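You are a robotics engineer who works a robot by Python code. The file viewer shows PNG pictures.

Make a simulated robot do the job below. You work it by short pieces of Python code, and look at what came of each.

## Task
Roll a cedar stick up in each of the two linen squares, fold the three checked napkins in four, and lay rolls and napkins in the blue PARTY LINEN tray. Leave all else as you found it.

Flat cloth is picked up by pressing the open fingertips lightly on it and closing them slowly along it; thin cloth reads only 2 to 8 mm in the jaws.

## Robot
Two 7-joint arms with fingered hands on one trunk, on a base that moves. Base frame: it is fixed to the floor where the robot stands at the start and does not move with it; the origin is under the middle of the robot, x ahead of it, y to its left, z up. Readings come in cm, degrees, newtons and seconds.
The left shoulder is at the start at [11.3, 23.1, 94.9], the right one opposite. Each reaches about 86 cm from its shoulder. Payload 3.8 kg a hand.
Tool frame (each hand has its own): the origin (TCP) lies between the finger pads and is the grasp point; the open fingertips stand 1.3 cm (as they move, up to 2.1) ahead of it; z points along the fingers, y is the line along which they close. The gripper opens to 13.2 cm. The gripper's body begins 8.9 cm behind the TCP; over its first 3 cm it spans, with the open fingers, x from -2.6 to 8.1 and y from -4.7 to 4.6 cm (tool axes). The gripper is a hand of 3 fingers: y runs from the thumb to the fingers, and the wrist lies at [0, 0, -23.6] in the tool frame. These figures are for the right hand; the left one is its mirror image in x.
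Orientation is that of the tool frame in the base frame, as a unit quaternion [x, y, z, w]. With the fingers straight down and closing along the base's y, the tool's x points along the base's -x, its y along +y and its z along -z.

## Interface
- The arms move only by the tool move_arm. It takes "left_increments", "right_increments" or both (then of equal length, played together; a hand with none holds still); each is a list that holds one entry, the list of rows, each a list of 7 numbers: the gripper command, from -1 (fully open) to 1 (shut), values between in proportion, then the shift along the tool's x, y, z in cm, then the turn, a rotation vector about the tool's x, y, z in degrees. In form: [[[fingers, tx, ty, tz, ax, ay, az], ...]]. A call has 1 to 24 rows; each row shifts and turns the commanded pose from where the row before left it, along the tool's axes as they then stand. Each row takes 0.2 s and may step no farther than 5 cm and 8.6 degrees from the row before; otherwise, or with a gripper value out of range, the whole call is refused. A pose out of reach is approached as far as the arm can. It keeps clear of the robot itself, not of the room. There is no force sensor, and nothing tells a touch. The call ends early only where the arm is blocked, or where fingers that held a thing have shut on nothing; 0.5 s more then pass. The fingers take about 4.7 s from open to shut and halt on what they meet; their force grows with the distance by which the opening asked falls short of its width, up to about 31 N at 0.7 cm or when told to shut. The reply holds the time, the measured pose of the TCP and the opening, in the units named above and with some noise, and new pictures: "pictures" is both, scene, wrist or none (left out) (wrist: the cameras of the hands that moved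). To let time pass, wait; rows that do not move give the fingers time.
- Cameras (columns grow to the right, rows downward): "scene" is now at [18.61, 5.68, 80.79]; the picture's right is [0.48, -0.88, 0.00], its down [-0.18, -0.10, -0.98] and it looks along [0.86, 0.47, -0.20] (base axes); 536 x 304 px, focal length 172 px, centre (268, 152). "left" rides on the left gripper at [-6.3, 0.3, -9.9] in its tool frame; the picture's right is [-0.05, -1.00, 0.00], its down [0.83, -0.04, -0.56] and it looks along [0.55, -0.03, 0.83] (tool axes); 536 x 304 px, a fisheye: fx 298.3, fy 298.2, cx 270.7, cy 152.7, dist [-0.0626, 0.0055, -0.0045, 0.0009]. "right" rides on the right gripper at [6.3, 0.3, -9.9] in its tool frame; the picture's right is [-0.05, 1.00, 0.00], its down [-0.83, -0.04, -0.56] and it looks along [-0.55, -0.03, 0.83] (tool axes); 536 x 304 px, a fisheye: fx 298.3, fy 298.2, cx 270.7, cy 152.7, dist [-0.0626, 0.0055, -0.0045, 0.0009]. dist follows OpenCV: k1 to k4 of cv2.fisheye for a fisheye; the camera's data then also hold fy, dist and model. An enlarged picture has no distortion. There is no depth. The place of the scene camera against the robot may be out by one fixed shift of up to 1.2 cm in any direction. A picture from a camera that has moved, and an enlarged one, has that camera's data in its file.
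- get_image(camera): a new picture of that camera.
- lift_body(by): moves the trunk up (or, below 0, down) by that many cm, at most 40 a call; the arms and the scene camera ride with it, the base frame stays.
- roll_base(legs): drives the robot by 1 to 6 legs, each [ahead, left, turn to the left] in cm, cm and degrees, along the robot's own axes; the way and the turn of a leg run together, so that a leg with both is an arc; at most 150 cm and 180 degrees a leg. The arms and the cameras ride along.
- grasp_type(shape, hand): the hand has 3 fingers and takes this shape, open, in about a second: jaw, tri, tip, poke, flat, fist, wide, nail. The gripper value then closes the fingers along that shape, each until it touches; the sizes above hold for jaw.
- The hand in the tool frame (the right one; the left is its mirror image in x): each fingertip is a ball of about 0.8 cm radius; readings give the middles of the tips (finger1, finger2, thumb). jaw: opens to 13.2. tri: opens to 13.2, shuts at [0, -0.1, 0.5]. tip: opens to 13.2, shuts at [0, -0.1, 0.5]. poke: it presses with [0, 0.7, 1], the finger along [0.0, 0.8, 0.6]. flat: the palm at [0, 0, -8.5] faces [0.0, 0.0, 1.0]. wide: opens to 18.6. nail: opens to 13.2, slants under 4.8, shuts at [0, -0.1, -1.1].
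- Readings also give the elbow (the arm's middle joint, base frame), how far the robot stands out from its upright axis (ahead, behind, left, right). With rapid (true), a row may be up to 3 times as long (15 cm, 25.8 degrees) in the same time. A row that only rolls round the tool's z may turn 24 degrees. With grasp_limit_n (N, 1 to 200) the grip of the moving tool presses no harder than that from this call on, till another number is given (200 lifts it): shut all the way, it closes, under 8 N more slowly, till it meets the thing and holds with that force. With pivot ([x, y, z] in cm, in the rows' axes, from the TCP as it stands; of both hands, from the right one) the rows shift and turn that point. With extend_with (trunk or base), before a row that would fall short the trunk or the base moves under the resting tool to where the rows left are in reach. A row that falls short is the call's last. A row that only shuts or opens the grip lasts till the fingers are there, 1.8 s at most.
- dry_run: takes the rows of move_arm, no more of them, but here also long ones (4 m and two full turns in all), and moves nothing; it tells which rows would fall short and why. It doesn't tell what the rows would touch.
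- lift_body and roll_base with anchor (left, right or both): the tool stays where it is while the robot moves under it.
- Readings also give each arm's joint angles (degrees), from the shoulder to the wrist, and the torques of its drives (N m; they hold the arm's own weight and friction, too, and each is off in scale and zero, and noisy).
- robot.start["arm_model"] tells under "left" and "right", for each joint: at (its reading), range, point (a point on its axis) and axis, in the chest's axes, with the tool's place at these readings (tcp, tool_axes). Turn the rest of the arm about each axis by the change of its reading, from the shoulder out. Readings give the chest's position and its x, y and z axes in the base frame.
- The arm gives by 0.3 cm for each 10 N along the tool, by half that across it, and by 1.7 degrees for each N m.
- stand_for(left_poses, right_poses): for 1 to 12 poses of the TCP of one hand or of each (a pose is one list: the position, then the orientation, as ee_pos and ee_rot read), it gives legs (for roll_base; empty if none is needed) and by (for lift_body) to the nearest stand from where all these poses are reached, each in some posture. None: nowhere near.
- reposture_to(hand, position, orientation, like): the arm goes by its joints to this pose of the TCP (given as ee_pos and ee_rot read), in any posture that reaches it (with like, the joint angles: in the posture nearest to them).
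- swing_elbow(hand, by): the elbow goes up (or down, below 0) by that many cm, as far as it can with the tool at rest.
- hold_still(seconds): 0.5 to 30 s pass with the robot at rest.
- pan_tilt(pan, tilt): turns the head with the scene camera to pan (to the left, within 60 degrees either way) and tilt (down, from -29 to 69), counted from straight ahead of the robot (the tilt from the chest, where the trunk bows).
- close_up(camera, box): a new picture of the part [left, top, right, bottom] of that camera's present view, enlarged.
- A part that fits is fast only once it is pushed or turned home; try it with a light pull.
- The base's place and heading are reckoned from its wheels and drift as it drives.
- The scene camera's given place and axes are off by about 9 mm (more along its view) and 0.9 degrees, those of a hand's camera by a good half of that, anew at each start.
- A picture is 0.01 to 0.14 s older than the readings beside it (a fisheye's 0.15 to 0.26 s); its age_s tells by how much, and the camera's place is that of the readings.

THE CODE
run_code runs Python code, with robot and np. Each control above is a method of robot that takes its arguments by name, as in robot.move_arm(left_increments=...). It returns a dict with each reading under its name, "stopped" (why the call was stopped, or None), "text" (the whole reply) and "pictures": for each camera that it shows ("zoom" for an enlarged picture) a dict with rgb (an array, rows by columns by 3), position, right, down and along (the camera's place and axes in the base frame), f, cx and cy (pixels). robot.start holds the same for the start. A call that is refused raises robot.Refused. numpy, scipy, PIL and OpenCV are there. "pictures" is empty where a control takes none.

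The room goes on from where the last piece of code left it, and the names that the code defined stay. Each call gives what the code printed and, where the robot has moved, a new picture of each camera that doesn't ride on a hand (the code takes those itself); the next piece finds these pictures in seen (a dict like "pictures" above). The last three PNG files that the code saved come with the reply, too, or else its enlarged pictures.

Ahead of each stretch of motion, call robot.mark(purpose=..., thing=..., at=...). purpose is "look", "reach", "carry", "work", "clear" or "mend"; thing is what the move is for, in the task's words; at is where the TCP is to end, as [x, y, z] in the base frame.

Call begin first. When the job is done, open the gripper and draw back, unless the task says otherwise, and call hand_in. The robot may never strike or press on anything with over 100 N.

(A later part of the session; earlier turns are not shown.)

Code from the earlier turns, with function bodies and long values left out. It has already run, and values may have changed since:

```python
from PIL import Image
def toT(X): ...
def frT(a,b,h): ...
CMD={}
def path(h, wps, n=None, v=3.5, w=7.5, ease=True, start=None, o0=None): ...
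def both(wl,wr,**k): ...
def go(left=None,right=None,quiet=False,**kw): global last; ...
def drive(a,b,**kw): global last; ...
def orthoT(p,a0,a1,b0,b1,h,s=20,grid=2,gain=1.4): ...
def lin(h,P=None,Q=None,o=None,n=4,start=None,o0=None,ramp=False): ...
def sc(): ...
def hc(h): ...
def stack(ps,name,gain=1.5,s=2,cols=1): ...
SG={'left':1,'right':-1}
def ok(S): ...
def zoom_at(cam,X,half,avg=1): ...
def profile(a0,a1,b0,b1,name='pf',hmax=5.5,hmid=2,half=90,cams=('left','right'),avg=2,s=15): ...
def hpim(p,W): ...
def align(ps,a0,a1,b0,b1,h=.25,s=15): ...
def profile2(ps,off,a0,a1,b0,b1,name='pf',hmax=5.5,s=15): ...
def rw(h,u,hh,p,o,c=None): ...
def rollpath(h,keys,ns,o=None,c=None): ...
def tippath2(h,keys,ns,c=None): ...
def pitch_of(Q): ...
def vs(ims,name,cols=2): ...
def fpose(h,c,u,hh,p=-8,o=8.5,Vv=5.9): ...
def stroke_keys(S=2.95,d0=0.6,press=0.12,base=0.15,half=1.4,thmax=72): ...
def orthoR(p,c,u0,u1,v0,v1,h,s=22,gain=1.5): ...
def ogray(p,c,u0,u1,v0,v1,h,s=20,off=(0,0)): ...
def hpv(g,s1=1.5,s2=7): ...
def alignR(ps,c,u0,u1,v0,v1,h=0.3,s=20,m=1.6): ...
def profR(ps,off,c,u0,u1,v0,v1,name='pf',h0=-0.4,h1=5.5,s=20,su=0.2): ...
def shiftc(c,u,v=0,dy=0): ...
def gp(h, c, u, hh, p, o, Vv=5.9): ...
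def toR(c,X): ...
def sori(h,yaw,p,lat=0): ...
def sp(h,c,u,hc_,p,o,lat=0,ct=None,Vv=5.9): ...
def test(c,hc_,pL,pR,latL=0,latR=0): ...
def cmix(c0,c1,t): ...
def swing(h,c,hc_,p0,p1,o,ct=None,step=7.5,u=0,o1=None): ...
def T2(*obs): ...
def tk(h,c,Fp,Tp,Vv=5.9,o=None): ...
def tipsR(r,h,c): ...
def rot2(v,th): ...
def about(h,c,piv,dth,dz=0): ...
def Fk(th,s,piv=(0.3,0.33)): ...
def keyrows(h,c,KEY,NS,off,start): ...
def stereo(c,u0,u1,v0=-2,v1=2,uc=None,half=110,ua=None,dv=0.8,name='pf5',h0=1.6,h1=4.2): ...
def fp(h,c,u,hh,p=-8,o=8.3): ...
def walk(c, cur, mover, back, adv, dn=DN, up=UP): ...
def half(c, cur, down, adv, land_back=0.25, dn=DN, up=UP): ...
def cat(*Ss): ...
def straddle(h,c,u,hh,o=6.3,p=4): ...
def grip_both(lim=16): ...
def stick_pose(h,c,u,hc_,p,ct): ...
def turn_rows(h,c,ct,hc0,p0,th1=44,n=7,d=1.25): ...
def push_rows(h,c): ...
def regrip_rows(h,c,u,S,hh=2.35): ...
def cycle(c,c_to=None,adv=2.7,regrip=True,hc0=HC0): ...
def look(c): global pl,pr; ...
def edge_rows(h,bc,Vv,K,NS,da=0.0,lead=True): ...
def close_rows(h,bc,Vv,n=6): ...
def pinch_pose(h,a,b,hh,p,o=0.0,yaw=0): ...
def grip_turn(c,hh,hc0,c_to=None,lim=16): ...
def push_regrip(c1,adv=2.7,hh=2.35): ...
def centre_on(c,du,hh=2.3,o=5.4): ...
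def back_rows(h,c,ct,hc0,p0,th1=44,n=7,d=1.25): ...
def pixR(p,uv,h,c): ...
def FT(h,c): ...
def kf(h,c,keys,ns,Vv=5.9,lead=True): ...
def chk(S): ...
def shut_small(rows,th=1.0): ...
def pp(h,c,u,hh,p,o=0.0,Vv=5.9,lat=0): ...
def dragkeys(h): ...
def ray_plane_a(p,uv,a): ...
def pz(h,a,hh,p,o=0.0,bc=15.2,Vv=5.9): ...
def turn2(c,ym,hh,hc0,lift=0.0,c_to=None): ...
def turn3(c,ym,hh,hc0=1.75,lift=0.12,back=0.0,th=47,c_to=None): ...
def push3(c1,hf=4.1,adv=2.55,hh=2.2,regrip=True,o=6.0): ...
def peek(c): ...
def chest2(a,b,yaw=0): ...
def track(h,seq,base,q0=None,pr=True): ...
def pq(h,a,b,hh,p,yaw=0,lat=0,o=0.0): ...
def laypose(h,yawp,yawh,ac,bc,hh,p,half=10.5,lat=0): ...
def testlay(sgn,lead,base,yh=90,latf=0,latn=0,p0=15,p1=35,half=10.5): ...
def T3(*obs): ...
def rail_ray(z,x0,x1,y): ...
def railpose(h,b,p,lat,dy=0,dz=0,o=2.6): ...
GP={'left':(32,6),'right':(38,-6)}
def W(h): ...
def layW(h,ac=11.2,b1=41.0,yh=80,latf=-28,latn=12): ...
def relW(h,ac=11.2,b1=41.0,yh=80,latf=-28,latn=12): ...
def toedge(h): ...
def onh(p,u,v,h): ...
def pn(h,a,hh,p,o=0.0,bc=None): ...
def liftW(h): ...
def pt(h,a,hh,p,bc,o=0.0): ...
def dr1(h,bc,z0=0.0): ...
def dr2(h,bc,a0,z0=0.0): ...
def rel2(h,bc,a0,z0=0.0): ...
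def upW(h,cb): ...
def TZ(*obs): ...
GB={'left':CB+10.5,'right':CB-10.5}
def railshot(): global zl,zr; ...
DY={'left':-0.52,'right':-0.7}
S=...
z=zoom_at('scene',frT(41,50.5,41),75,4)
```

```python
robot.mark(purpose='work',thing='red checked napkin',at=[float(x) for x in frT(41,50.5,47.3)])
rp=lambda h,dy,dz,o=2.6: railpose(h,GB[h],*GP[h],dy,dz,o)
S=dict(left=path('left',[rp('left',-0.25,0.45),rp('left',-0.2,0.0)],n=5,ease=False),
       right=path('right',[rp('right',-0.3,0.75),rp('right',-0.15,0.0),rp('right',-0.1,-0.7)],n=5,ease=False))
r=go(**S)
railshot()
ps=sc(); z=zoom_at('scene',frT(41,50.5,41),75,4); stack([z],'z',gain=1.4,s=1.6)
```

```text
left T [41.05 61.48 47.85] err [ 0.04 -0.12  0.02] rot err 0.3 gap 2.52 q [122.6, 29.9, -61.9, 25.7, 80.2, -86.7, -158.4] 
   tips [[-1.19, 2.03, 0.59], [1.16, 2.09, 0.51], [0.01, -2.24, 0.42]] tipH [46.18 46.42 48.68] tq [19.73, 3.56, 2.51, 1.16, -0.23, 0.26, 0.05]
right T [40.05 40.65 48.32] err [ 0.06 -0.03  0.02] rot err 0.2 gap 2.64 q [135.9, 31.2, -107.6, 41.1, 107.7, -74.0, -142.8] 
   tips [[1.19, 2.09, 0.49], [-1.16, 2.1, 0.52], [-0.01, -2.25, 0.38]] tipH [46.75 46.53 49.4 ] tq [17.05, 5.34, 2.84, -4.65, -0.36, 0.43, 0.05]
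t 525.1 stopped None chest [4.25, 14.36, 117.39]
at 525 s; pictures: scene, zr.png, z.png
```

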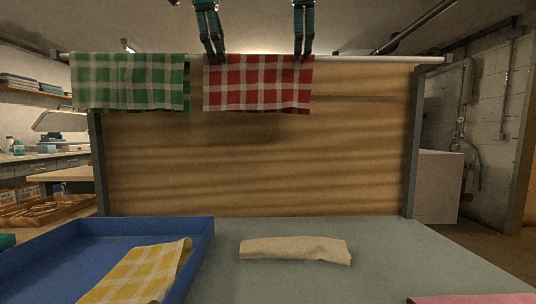

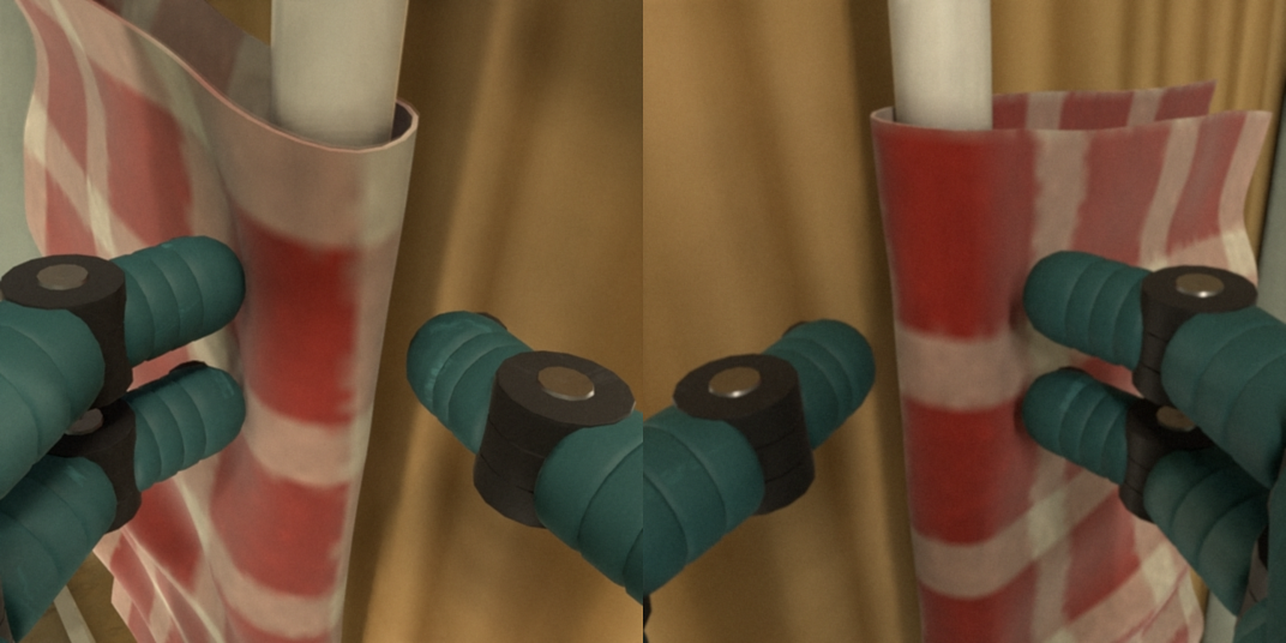

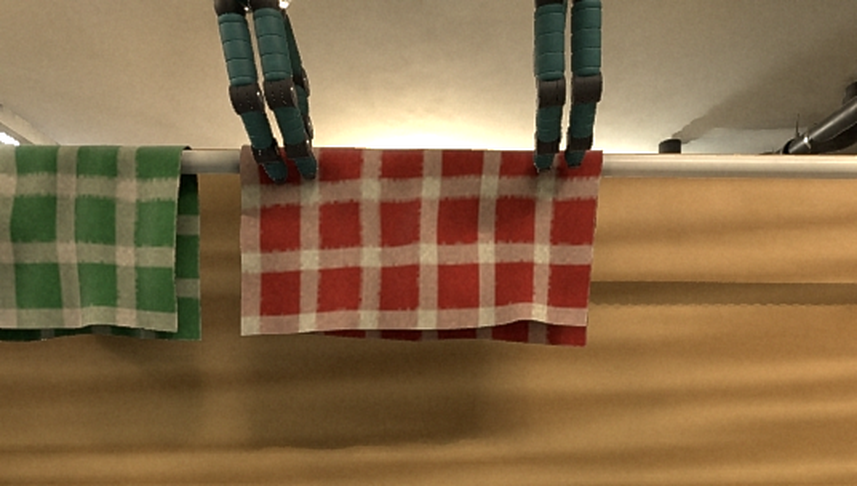

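```python
S=dict(right=path('right',[rp('right',-0.6,-0.35),rp('right',-0.75,0.2),rp('right',-0.78,0.62)],n=5,ease=False))
r=go(**S)
railshot()
ps=sc(); z=zoom_at('scene',frT(41,50.5,41),75,4); stack([z],'z',gain=1.4,s=1.6)
```

```text
right T [41.29 40.54 47.75] err [-0.05  0.    0.06] rot err 0.3 gap 2.72 q [133.7, 28.4, -106.8, 34.6, 107.7, -74.3, -146.1] 
   tips [[1.2, 2.29, 0.6], [-1.2, 2.23, 0.48], [-0.01, -2.25, 0.38]] tipH [45.97 45.91 48.83] tq [17.73, 5.66, 2.33, -5.33, -0.73, 0.97, -0.02]
t 526.9 stopped None chest [4.25, 14.36, 117.39]
at 528 s; pictures: scene, zr.png, z.png
```

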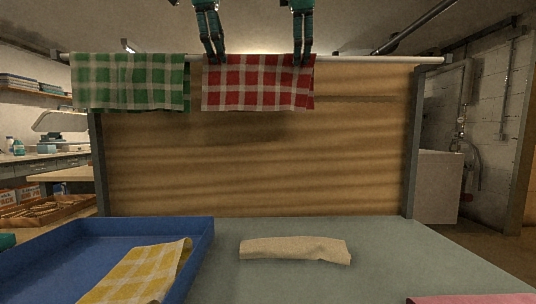

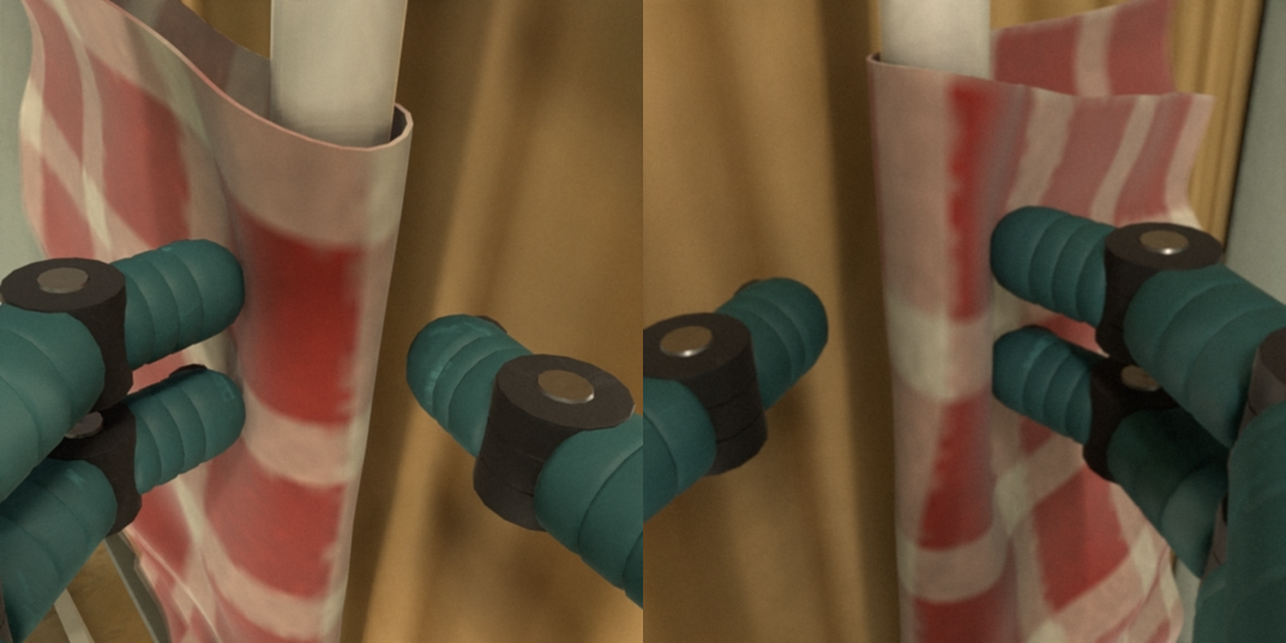

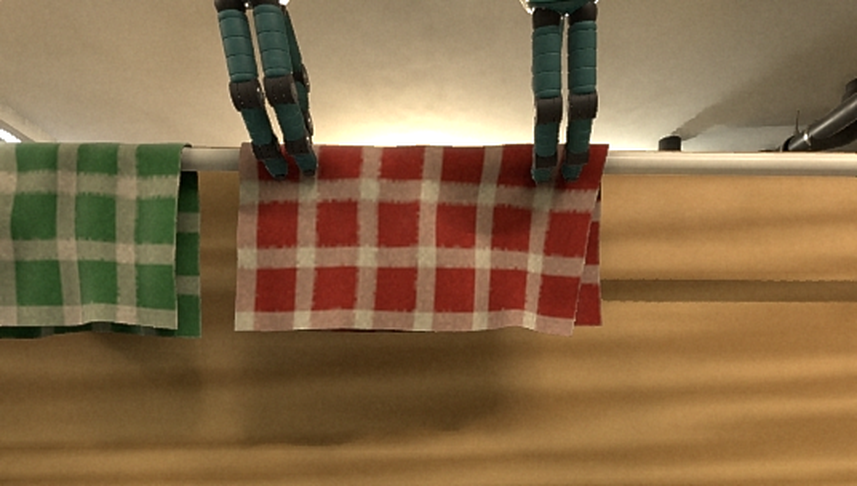

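```python
S=dict(left=[rp('left',-0.17,0.08,2.2),rp('left',-0.15,0.12,0),rp('left',-0.15,0.12,0),rp('left',-0.15,0.12,0)],
       right=[rp('right',-0.6,0.62,2.2),rp('right',-0.3,0.6,0),rp('right',-0.2,0.5,0),rp('right',-0.2,0.35,0)])
r=go(**S,grasp_limit_n=9)
railshot()
ps=sc(); z=zoom_at('scene',frT(41,50.5,41),75,4); stack([z],'z',gain=1.4,s=1.6)
```

```text
left T [40.93 61.45 47.79] err [-0.09 -0.14  0.09] rot err 0.3 gap 0.96 q [122.3, 30.1, -61.8, 26.6, 80.2, -86.8, -158.0] 
   tips [[-1.25, 1.61, 0.54], [1.27, 1.58, 0.68], [0.06, -1.67, 0.54]] tipH [46.38 46.49 48.22] tq [17.77, 4.2, 2.26, 1.03, -0.48, 0.61, 0.07]
right T [40.77 40.57 47.79] err [0.06 0.01 0.25] rot err 0.2 gap 1.66 q [134.5, 30.3, -106.9, 38.9, 107.1, -73.6, -143.8] 
   tips [[1.28, 2.16, 0.49], [-1.23, 2.22, 0.57], [-0.01, -1.43, 0.45]] tipH [46.18 45.88 48.32] tq [15.58, 4.11, 2.54, -3.46, 0.13, -0.41, 0.0]
t 529.2 stopped None chest [4.18, 14.35, 117.39]
at 531 s; pictures: scene, zr.png, z.png
```

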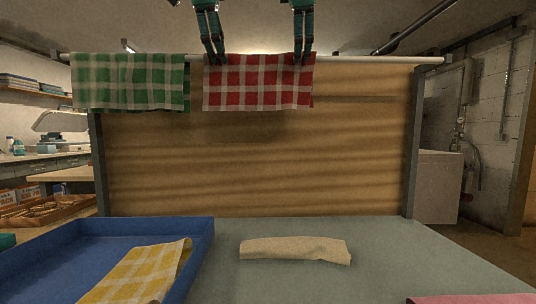

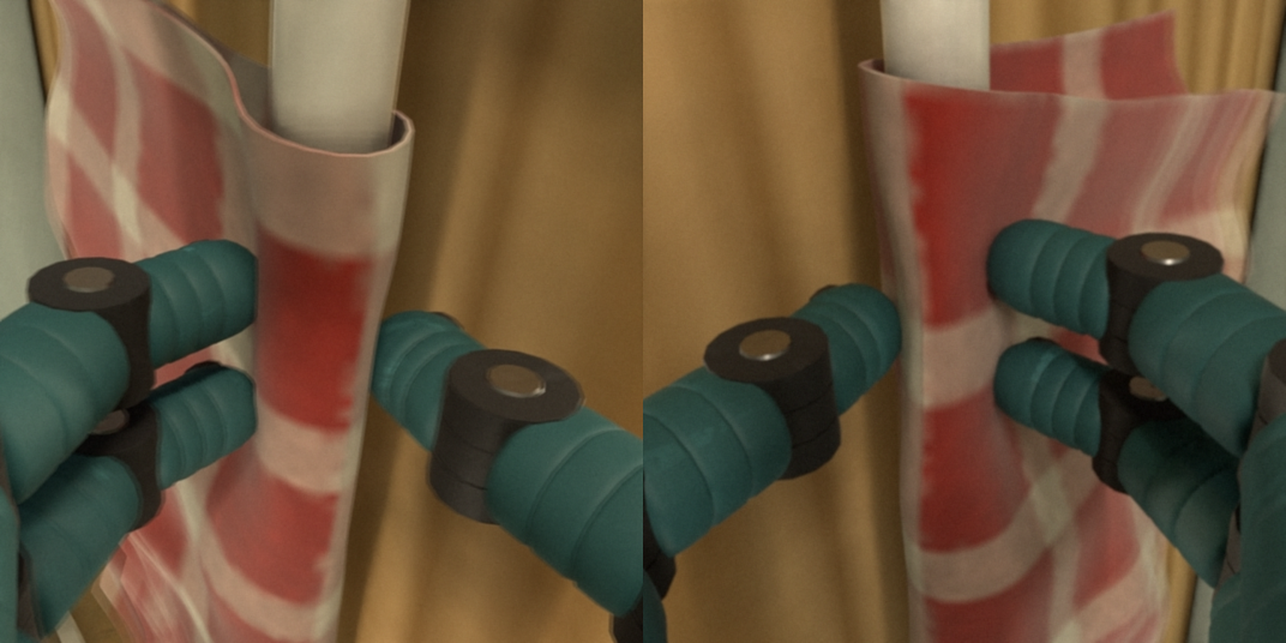

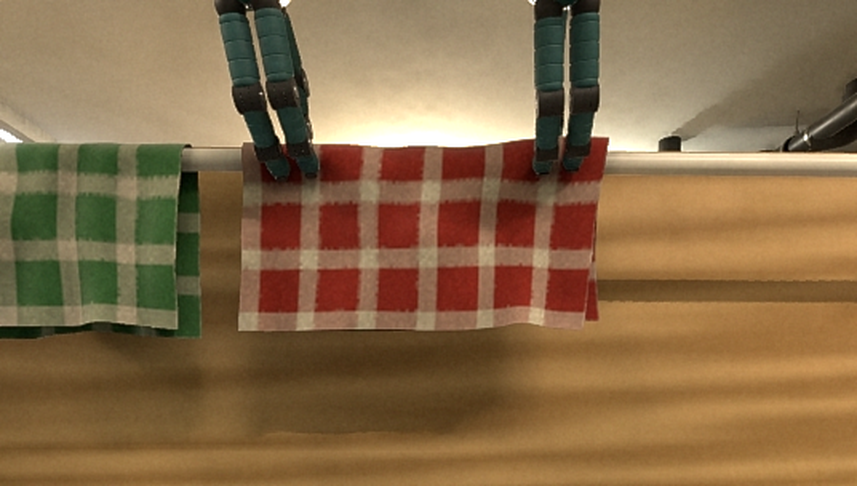

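```python
robot.mark(purpose='carry',thing='red checked napkin',at=[float(x) for x in frT(11,41,2)])
S=dict(left=lin('left',*rp('left',-0.15,-2.4,0),n=9),right=lin('right',*rp('right',-0.2,-2.4,0),n=9))
r=go(**S)
railshot()
ps=sc(); z=zoom_at('scene',frT(41,50.5,41),75,4); stack([z],'z',gain=1.4,s=1.6)
```

```text
left T [39.75 61.72 49.81] err [ 0.05 -0.13 -0.02] rot err 0.2 gap 0.48 q [123.5, 32.2, -61.1, 29.8, 80.1, -89.1, -156.4] 
   tips [[-1.27, 0.88, 0.4], [1.23, 0.8, 0.33], [0.0, -0.54, 0.08]] tipH [48.9  49.22 50.03] tq [18.62, 3.97, 2.68, 0.89, -0.27, 0.2, 0.05]
right T [39.1  40.84 49.77] err [ 0.07 -0.01  0.07] rot err 0.2 gap 0.6 q [137.1, 31.9, -106.0, 41.9, 106.8, -75.8, -142.4] 
   tips [[1.24, 1.24, 0.28], [-1.23, 1.25, 0.25], [-0.01, -0.23, 0.1]] tipH [48.89 48.7  49.83] tq [16.52, 4.85, 3.1, -4.53, -0.36, 0.3, 0.02]
t 534.1 stopped None chest [4.25, 14.33, 117.4]
at 535 s; pictures: scene, zr.png, z.png
```

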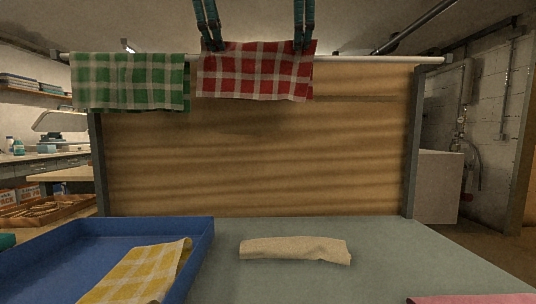

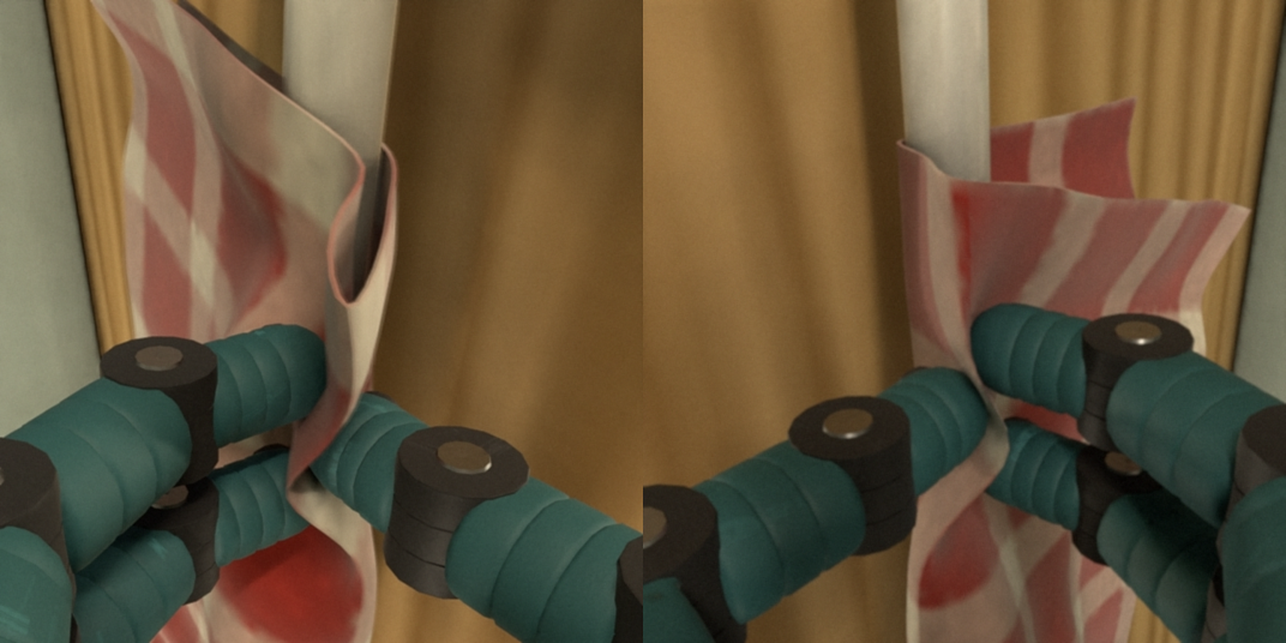

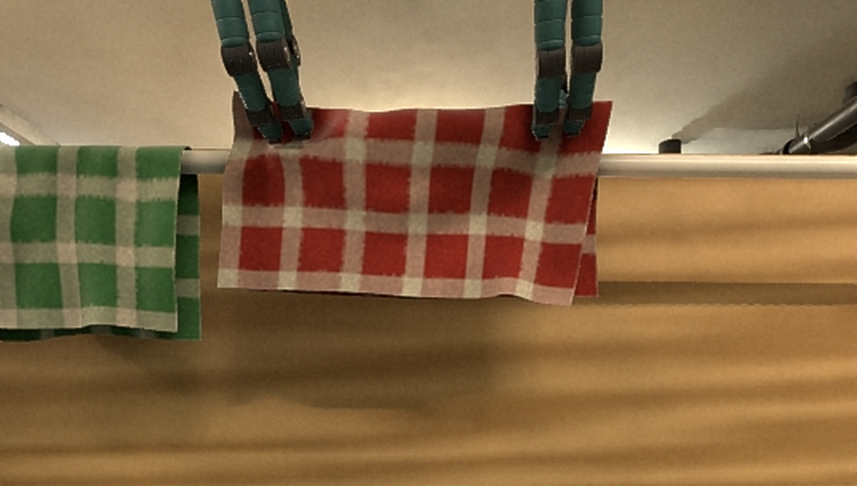

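```python
def offW(h,cb0,cb1):
    s=SG[h]; l=GP[h][1]; dp=-2 if h=='left' else 1
    return [pq(h,34.5,cb0+s*10.45,56.5,43+dp,0,l),pq(h,28,cb0*0.7+cb1*0.3+s*10.45,58,42+dp,0,l),pq(h,23.5,cb0*0.3+cb1*0.7+s*10.45,50,32+dp/2,0,l),pq(h,22.5,cb1+s*10.45,41,25,0,l)]
S=both(offW('left',51.3,50.2),offW('right',51.3,50.2),v=2.2,w=5)
print(chk(S))
for h in SG: track(h,S[h],(-28.92,50.16,0.2))
```

```text
left 18 max step 2.51 2.08
right 18 max step 2.47 2.36
True
left maxerr 0.00 q end [ 110   57  -57   97   91  -97 -115] margin [44 58 86 33 73 13 18]
right maxerr 0.00 q end [ 147   53 -108   94  111  -77 -116] margin [15 56 39 42 53 33 31]
at 535 s; pictures: scene
```

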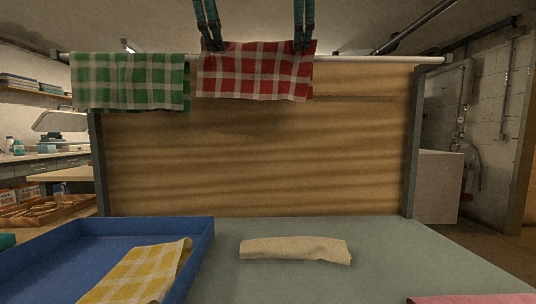

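```python
r=go(**S)
ps=sc(); stack([ps],'s',gain=1.3,s=2.2)
pl=hc('left'); pr=hc('right'); stack([pl,pr],'hands',gain=1.4,s=1.6)
```

```text
left T [22.37 60.6  41.45] err [ 0.09 -0.11 -0.  ] rot err 0.2 gap 0.46 q [108.1, 55.1, -53.8, 96.4, 88.9, -99.0, -115.3] 
   tips [[-1.27, 0.88, 0.4], [1.23, 0.8, 0.33], [0.0, -0.54, 0.08]] tipH [40.6  40.93 41.6 ] tq [16.09, 2.3, 5.69, -0.56, -0.44, -0.02, 0.03]
right T [22.34 39.8  41.49] err [ 0.05 -0.01  0.04] rot err 0.2 gap 0.6 q [146.5, 51.9, -109.5, 92.8, 112.0, -75.9, -117.1] 
   tips [[1.24, 1.24, 0.28], [-1.23, 1.25, 0.25], [-0.01, -0.23, 0.1]] tipH [40.83 40.62 41.5 ] tq [12.38, 1.98, 4.38, -5.09, -0.35, 0.08, 0.0]
t 538.6 stopped None chest [4.18, 14.33, 117.44]
at 539 s; pictures: scene, s.png, hands.png
```

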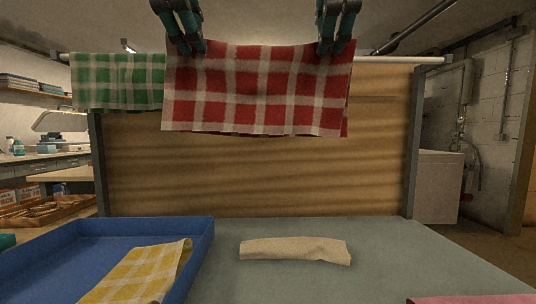

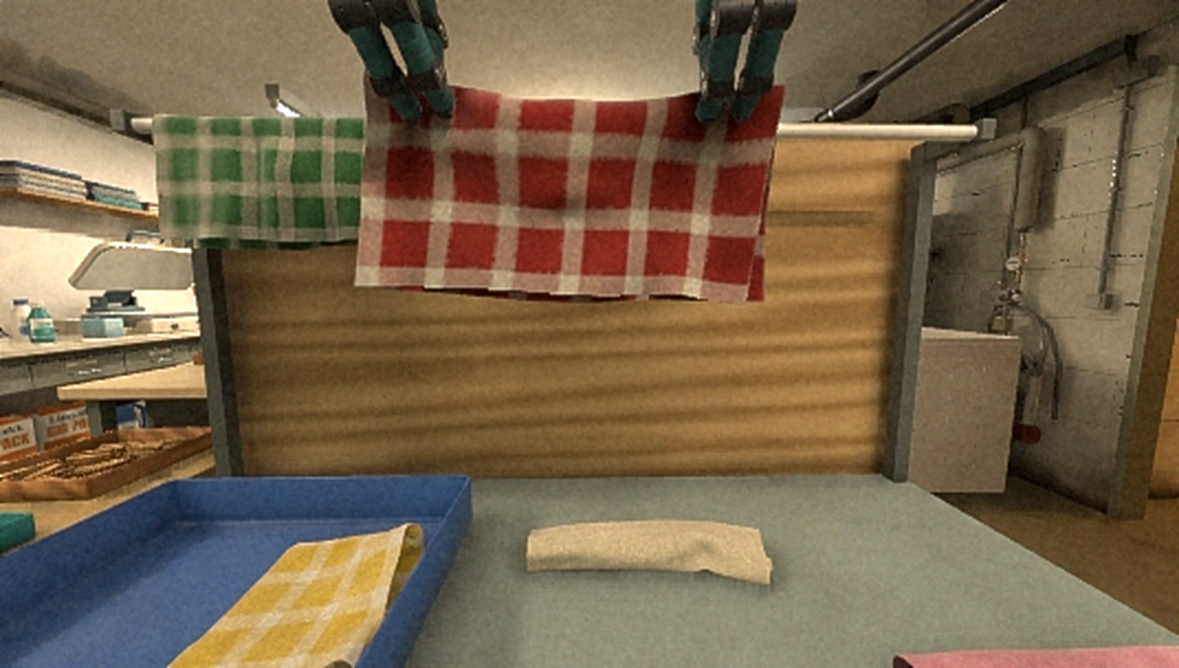

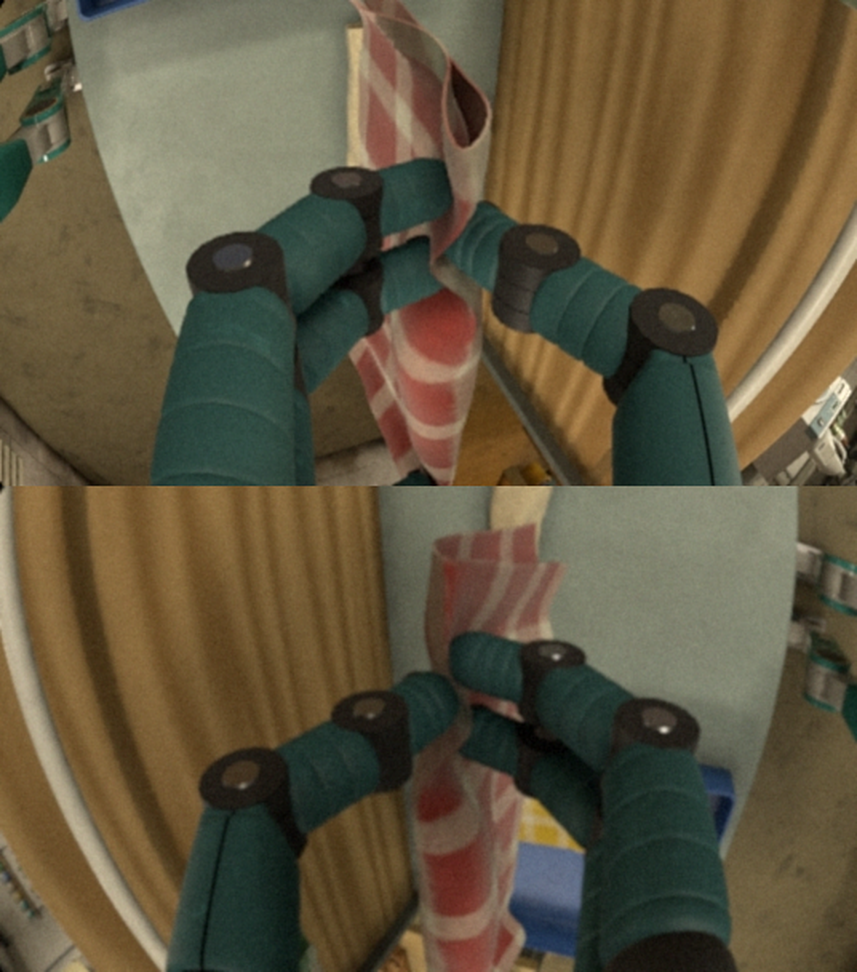

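```python
r=drive(-37.3,44.5)
r=robot.pan_tilt(pan=0,tilt=45); last=r
print([np.round(toT(CMD[h][0]),1) for h in SG])
S=both(layW('left'),layW('right'),v=2.6,w=6)
print(chk(S))
for h in SG: track(h,S[h],(-37.3,44.5,0))
```

```text
base [-37.44  44.2 ] 5.7 None [55.0, 28.0, 45.0, 39.0]
[array([14.1, 55.1, 41.5]), array([14.2, 34.3, 41.6])]
left 23 max step 2.54 5.69
right 23 max step 2.74 5.74
True
left maxerr 0.00 q end [  89    5  -88   86   63 -107   -3] margin [62 28 59 17 75  8 61]
right maxerr 0.00 q end [  97   41 -111   91   40  -28 -141] margin [24 43 31 52 53 40  8]
at 542 s; pictures: scene
```

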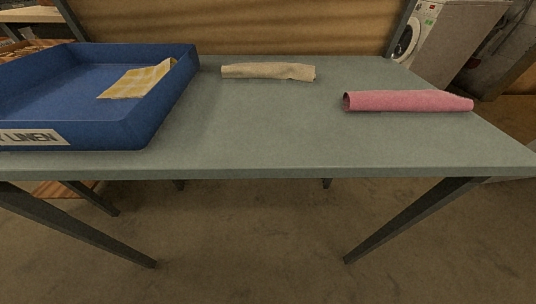

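```python
ps=sc(); Image.fromarray(orthoT(ps,-6,40,20,70,0,s=18)).save('o.png')
```

```text
at 543 s; pictures: o.png
```

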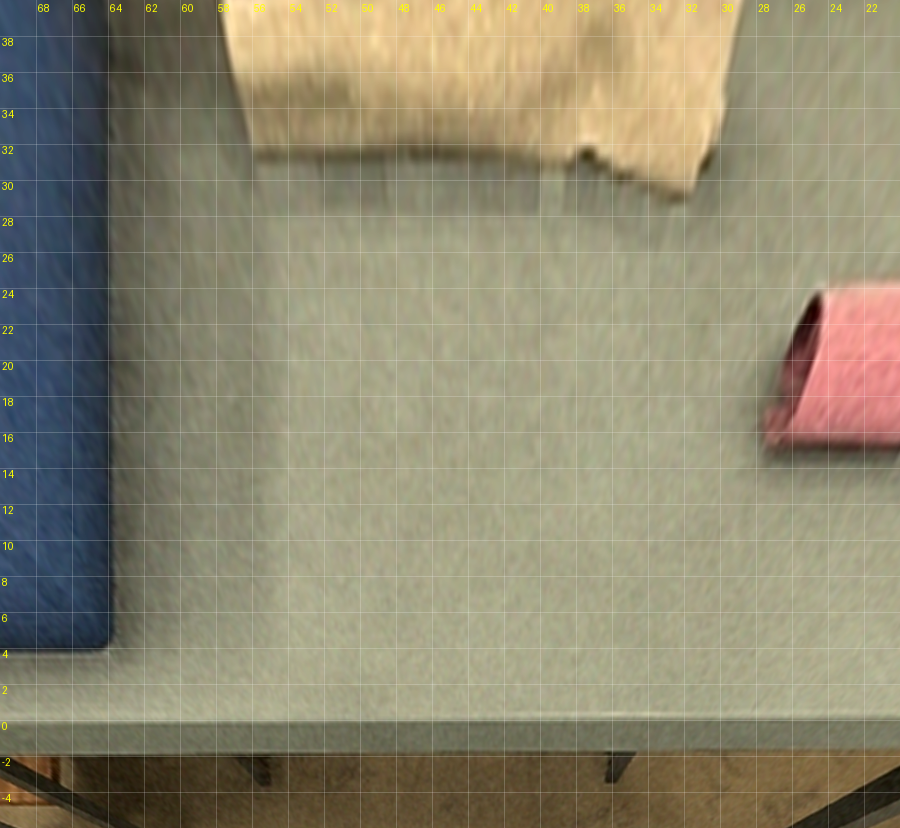

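```python
robot.mark(purpose='carry',thing='red checked napkin',at=[float(x) for x in frT(11.2,41,2)])
r=go(**S)
ps=sc(); stack([ps],'s',gain=1.3,s=2.2)
pl=hc('left'); pr=hc('right'); stack([pl,pr],'hands',gain=1.4,s=1.6)
```

```text
left T [ 0.64 40.84  2.19] err [ 0.08  0.07 -0.03] rot err 0.5 gap 0.44 q [92.2, 4.7, -92.1, 84.5, 68.1, -101.9, -1.6] 
   tips [[-1.27, 0.88, 0.4], [1.23, 0.79, 0.37], [0.01, -0.49, 0.22]] tipH [1.18 1.7  2.25] tq [14.3, 1.19, 5.58, 1.73, 0.32, -0.32, 0.08]
right T [21.32 40.74  2.47] err [-0.11 -0.08 -0.11] rot err 0.5 gap 0.6 q [97.9, 40.0, -113.8, 90.9, 38.7, -26.1, -138.1] 
   tips [[1.21, 1.22, 0.44], [-1.23, 1.25, 0.25], [-0.01, -0.23, 0.1]] tipH [2.01 1.16 2.5 ] tq [17.31, 5.45, 5.4, -3.17, -0.35, -0.08, -0.01]
t 547.6 stopped None chest [-3.37, 7.9, 117.49]
at 548 s; pictures: scene, s.png, hands.png
```

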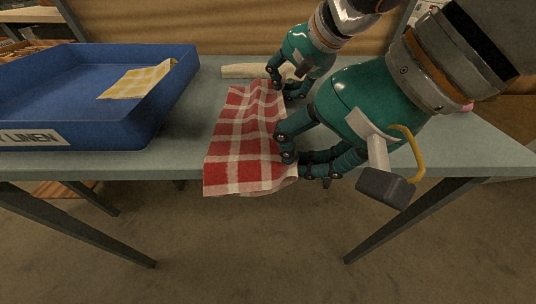

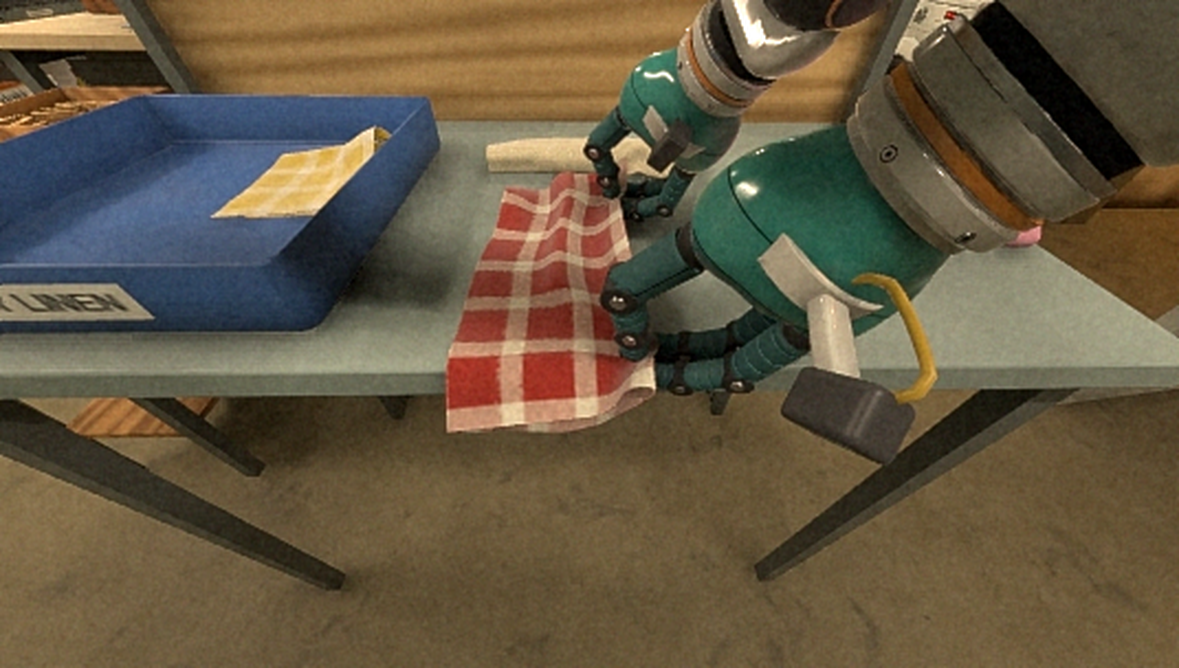

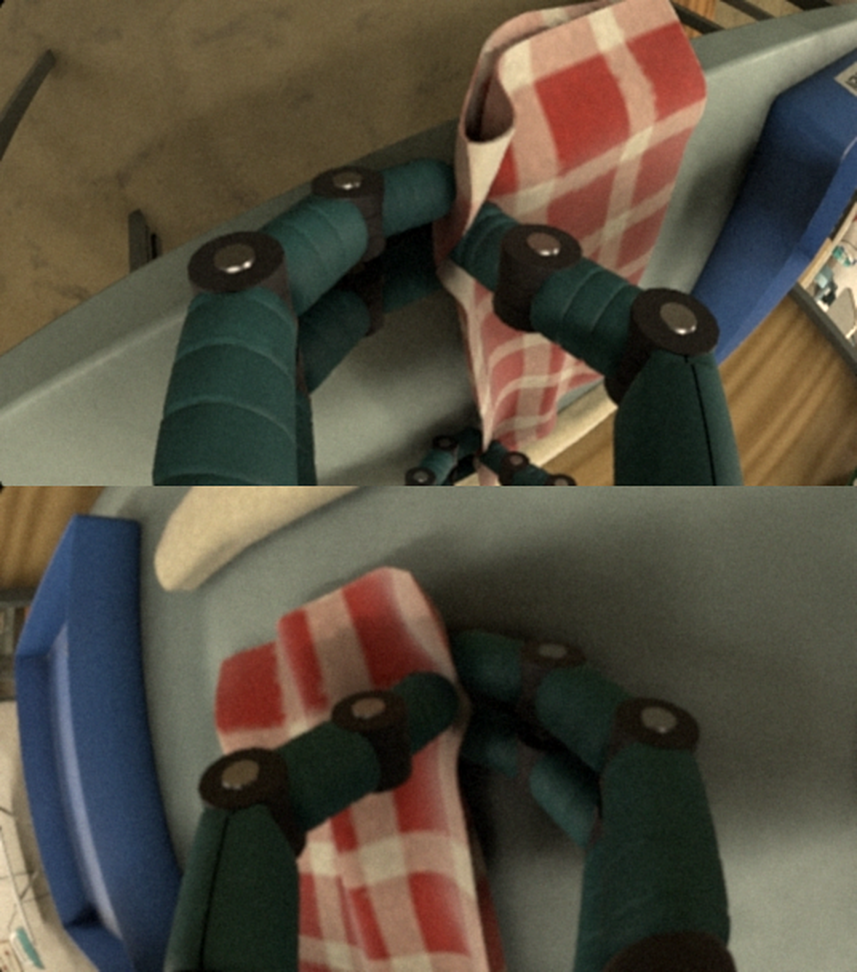

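```python
z=zoom_at('scene',frT(20,47,1),45,5); z2=zoom_at('right',frT(22,48,1),110,5); z3=zoom_at('left',frT(18,47,1),70,5)
stack([z,z2['rgb']*1.3,z3],'z',gain=1.4,s=1.1,cols=2)
Image.fromarray(orthoT(ps,-8,30,32,60,0.4,s=20)).save('o.png')
```

```text
at 548 s; pictures: z.png, o.png
```

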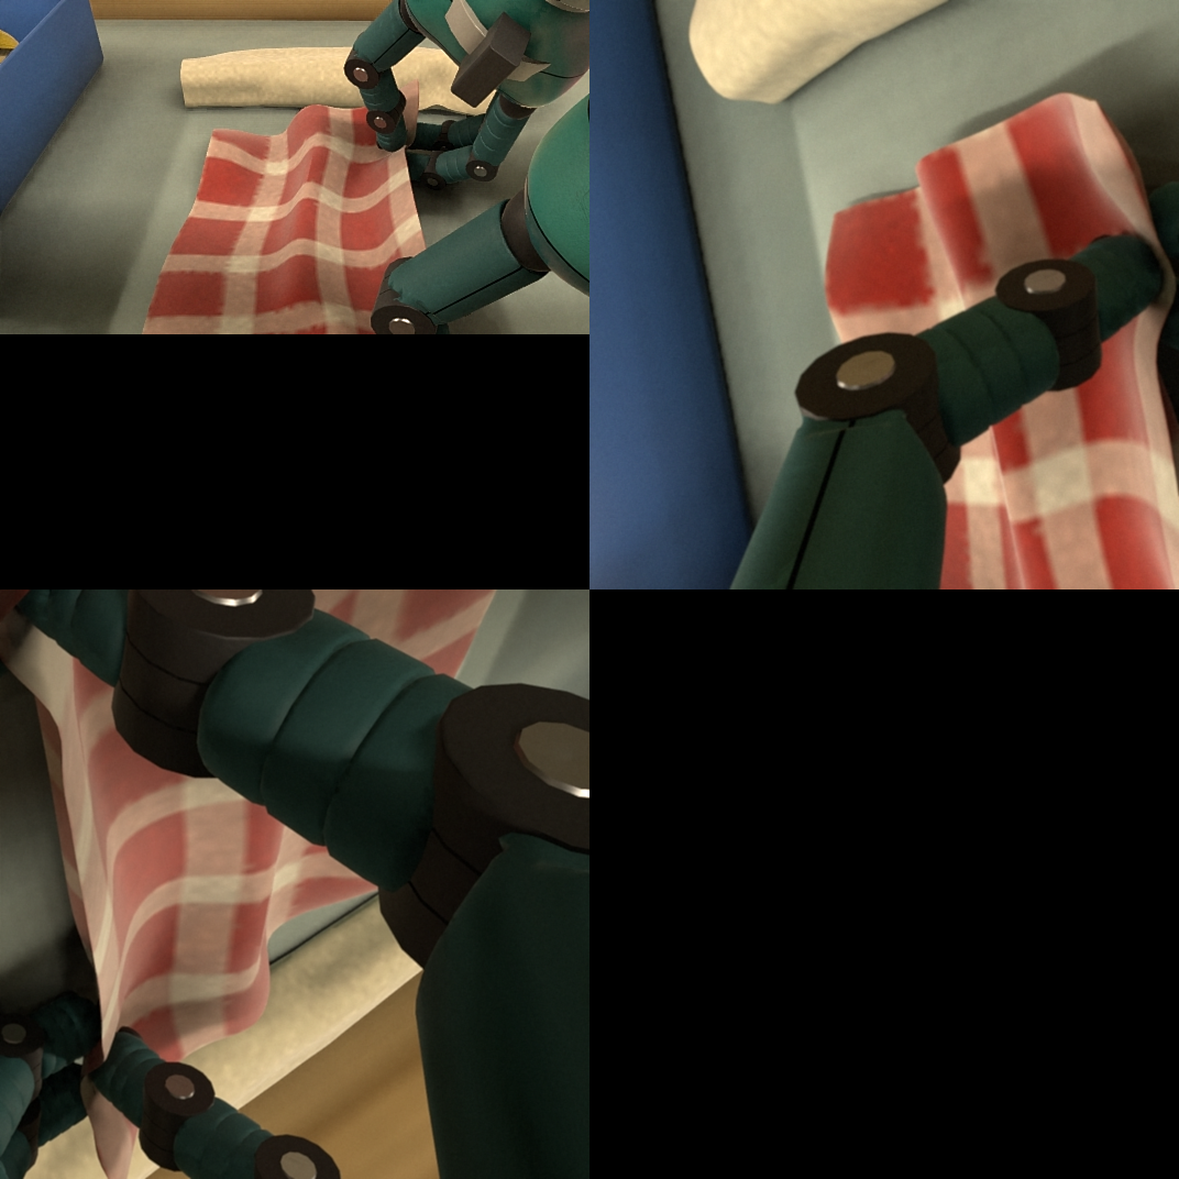

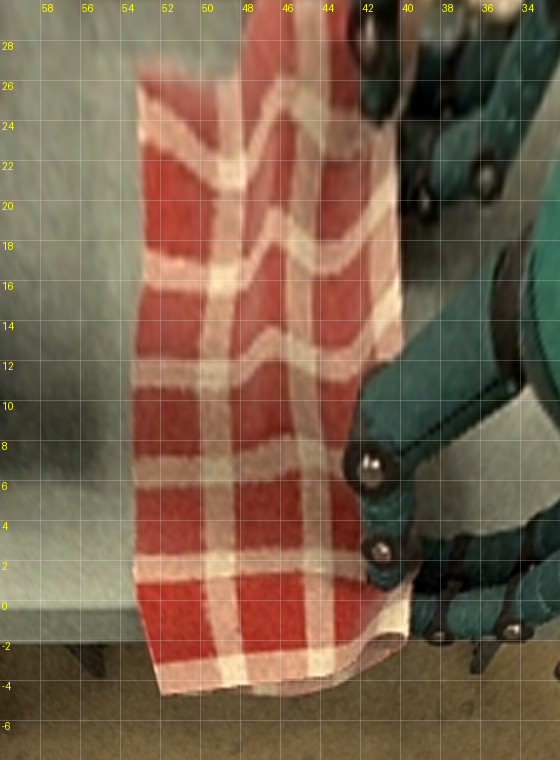

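```python
z2=zoom_at('right',frT(17,42.5,0.8),90,8); z3=zoom_at('left',frT(14,41.5,0.8),80,8)
g=lambda im,k:255*(np.clip(im/255,0,1)**k)
stack([g(z2['rgb']*1.5,0.55),g(z3['rgb']*1.3,0.6)],'z',gain=1.0,s=1.2,cols=2)
pl=hc('left'); pr=hc('right')
print(toT(pl['position']),toT(pr['position']),toT(ps['position']))
vs([orthoT(p,8,30,34,58,1.0,s=22,gain=gn) for p,gn in ((ps,1.3),(pr,2.0))],'o')
```

```text
[-8.28 37.29  8.96] [21.2  34.17 13.39] [-15.8   44.07  19.86]
at 548 s; pictures: z.png, o.png
```

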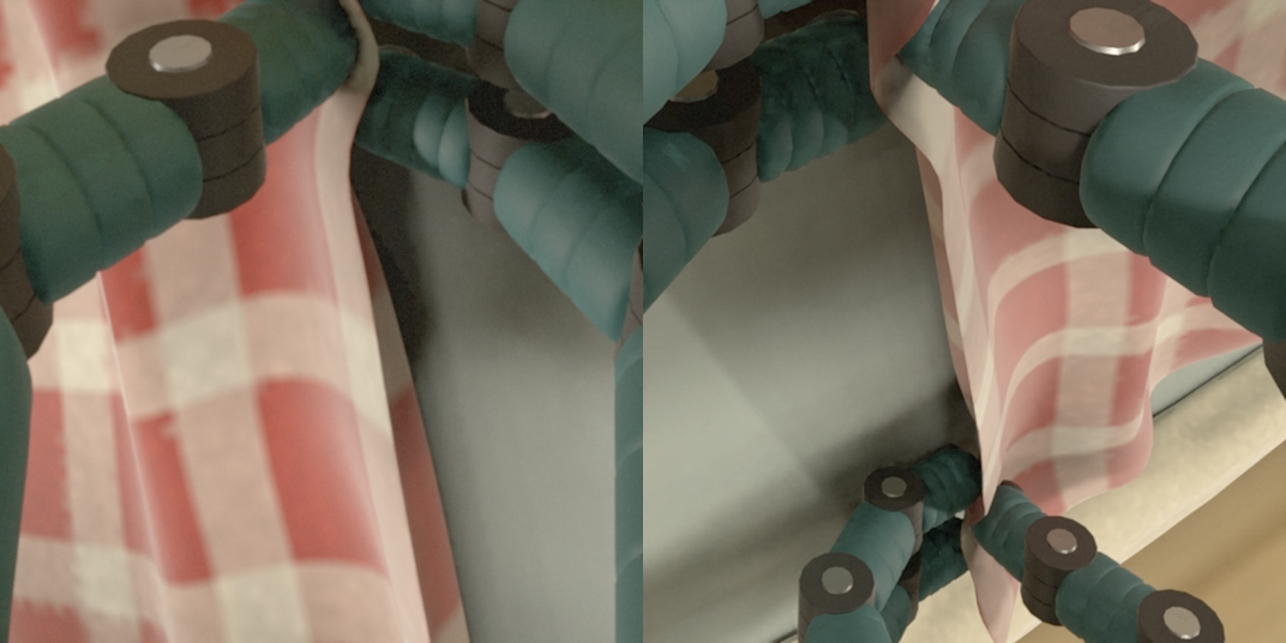

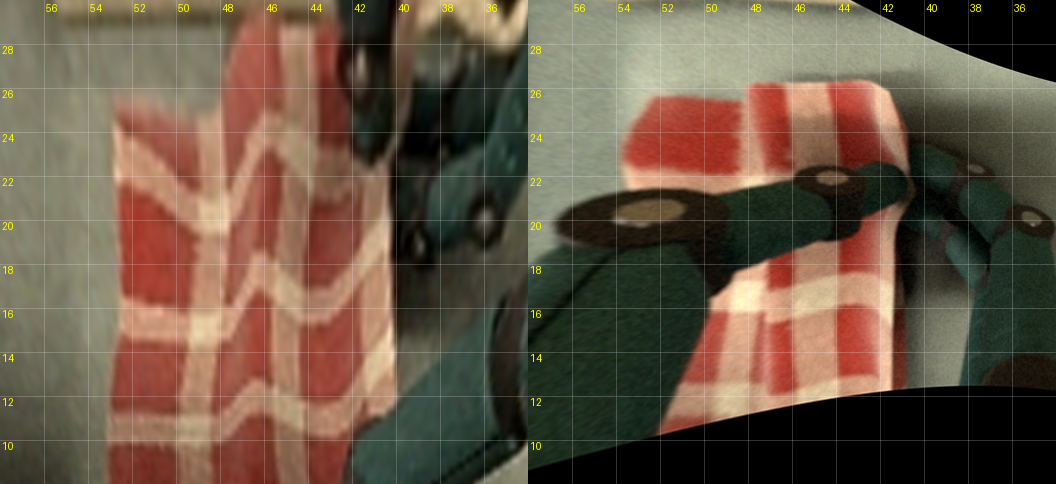

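```python
robot.mark(purpose='clear',thing='red checked napkin',at=[float(x) for x in frT(11.2,36,5)])
def relS(h):
    w=relW(h); return lin(h,w[0][0],w[0][1],3.0,n=5)+path(h,w[1:],n=6,start=w[0][:2],o0=3.0)
S={h:relS(h) for h in SG}
print(chk(S))
r=go(**S)
ps=sc(); stack([ps],'s',gain=1.3,s=2.2)
Image.fromarray(orthoT(ps,-8,30,32,60,0.4,s=20)).save('o.png')
pl=hc('left'); pr=hc('right'); stack([pl,pr],'hands',gain=1.4,s=1.6)
```

```text
left 11 max step 1.18 5.08
right 11 max step 1.22 5.32
True
left T [ 0.68 35.97  5.24] err [ 0.08  0.02 -0.05] rot err 0.4 gap 3.04 q [92.1, 13.1, -83.0, 92.9, 69.8, -89.2, -10.6] 
   tips [[-1.17, 2.33, 0.44], [1.13, 2.36, 0.52], [0.0, -2.42, 0.45]] tipH [4.24 4.5  5.21] tq [15.28, 1.64, 6.01, 1.0, -0.26, -0.31, 0.14]
right T [21.53 35.97  5.64] err [ 0.01 -0.01 -0.02] rot err 0.4 gap 3.08 q [113.1, 33.8, -124.6, 83.7, 90.9, -36.3, -171.9] 
   tips [[1.24, 2.39, 0.49], [-1.23, 2.26, 0.61], [0.06, -2.45, 0.36]] tipH [5.19 4.29 5.74] tq [17.56, 5.37, 4.22, -3.27, -0.29, 0.2, 0.11]
t 550.4 stopped None chest [-3.31, 7.92, 117.43]
at 550 s; pictures: scene, s.png, o.png, hands.png
```

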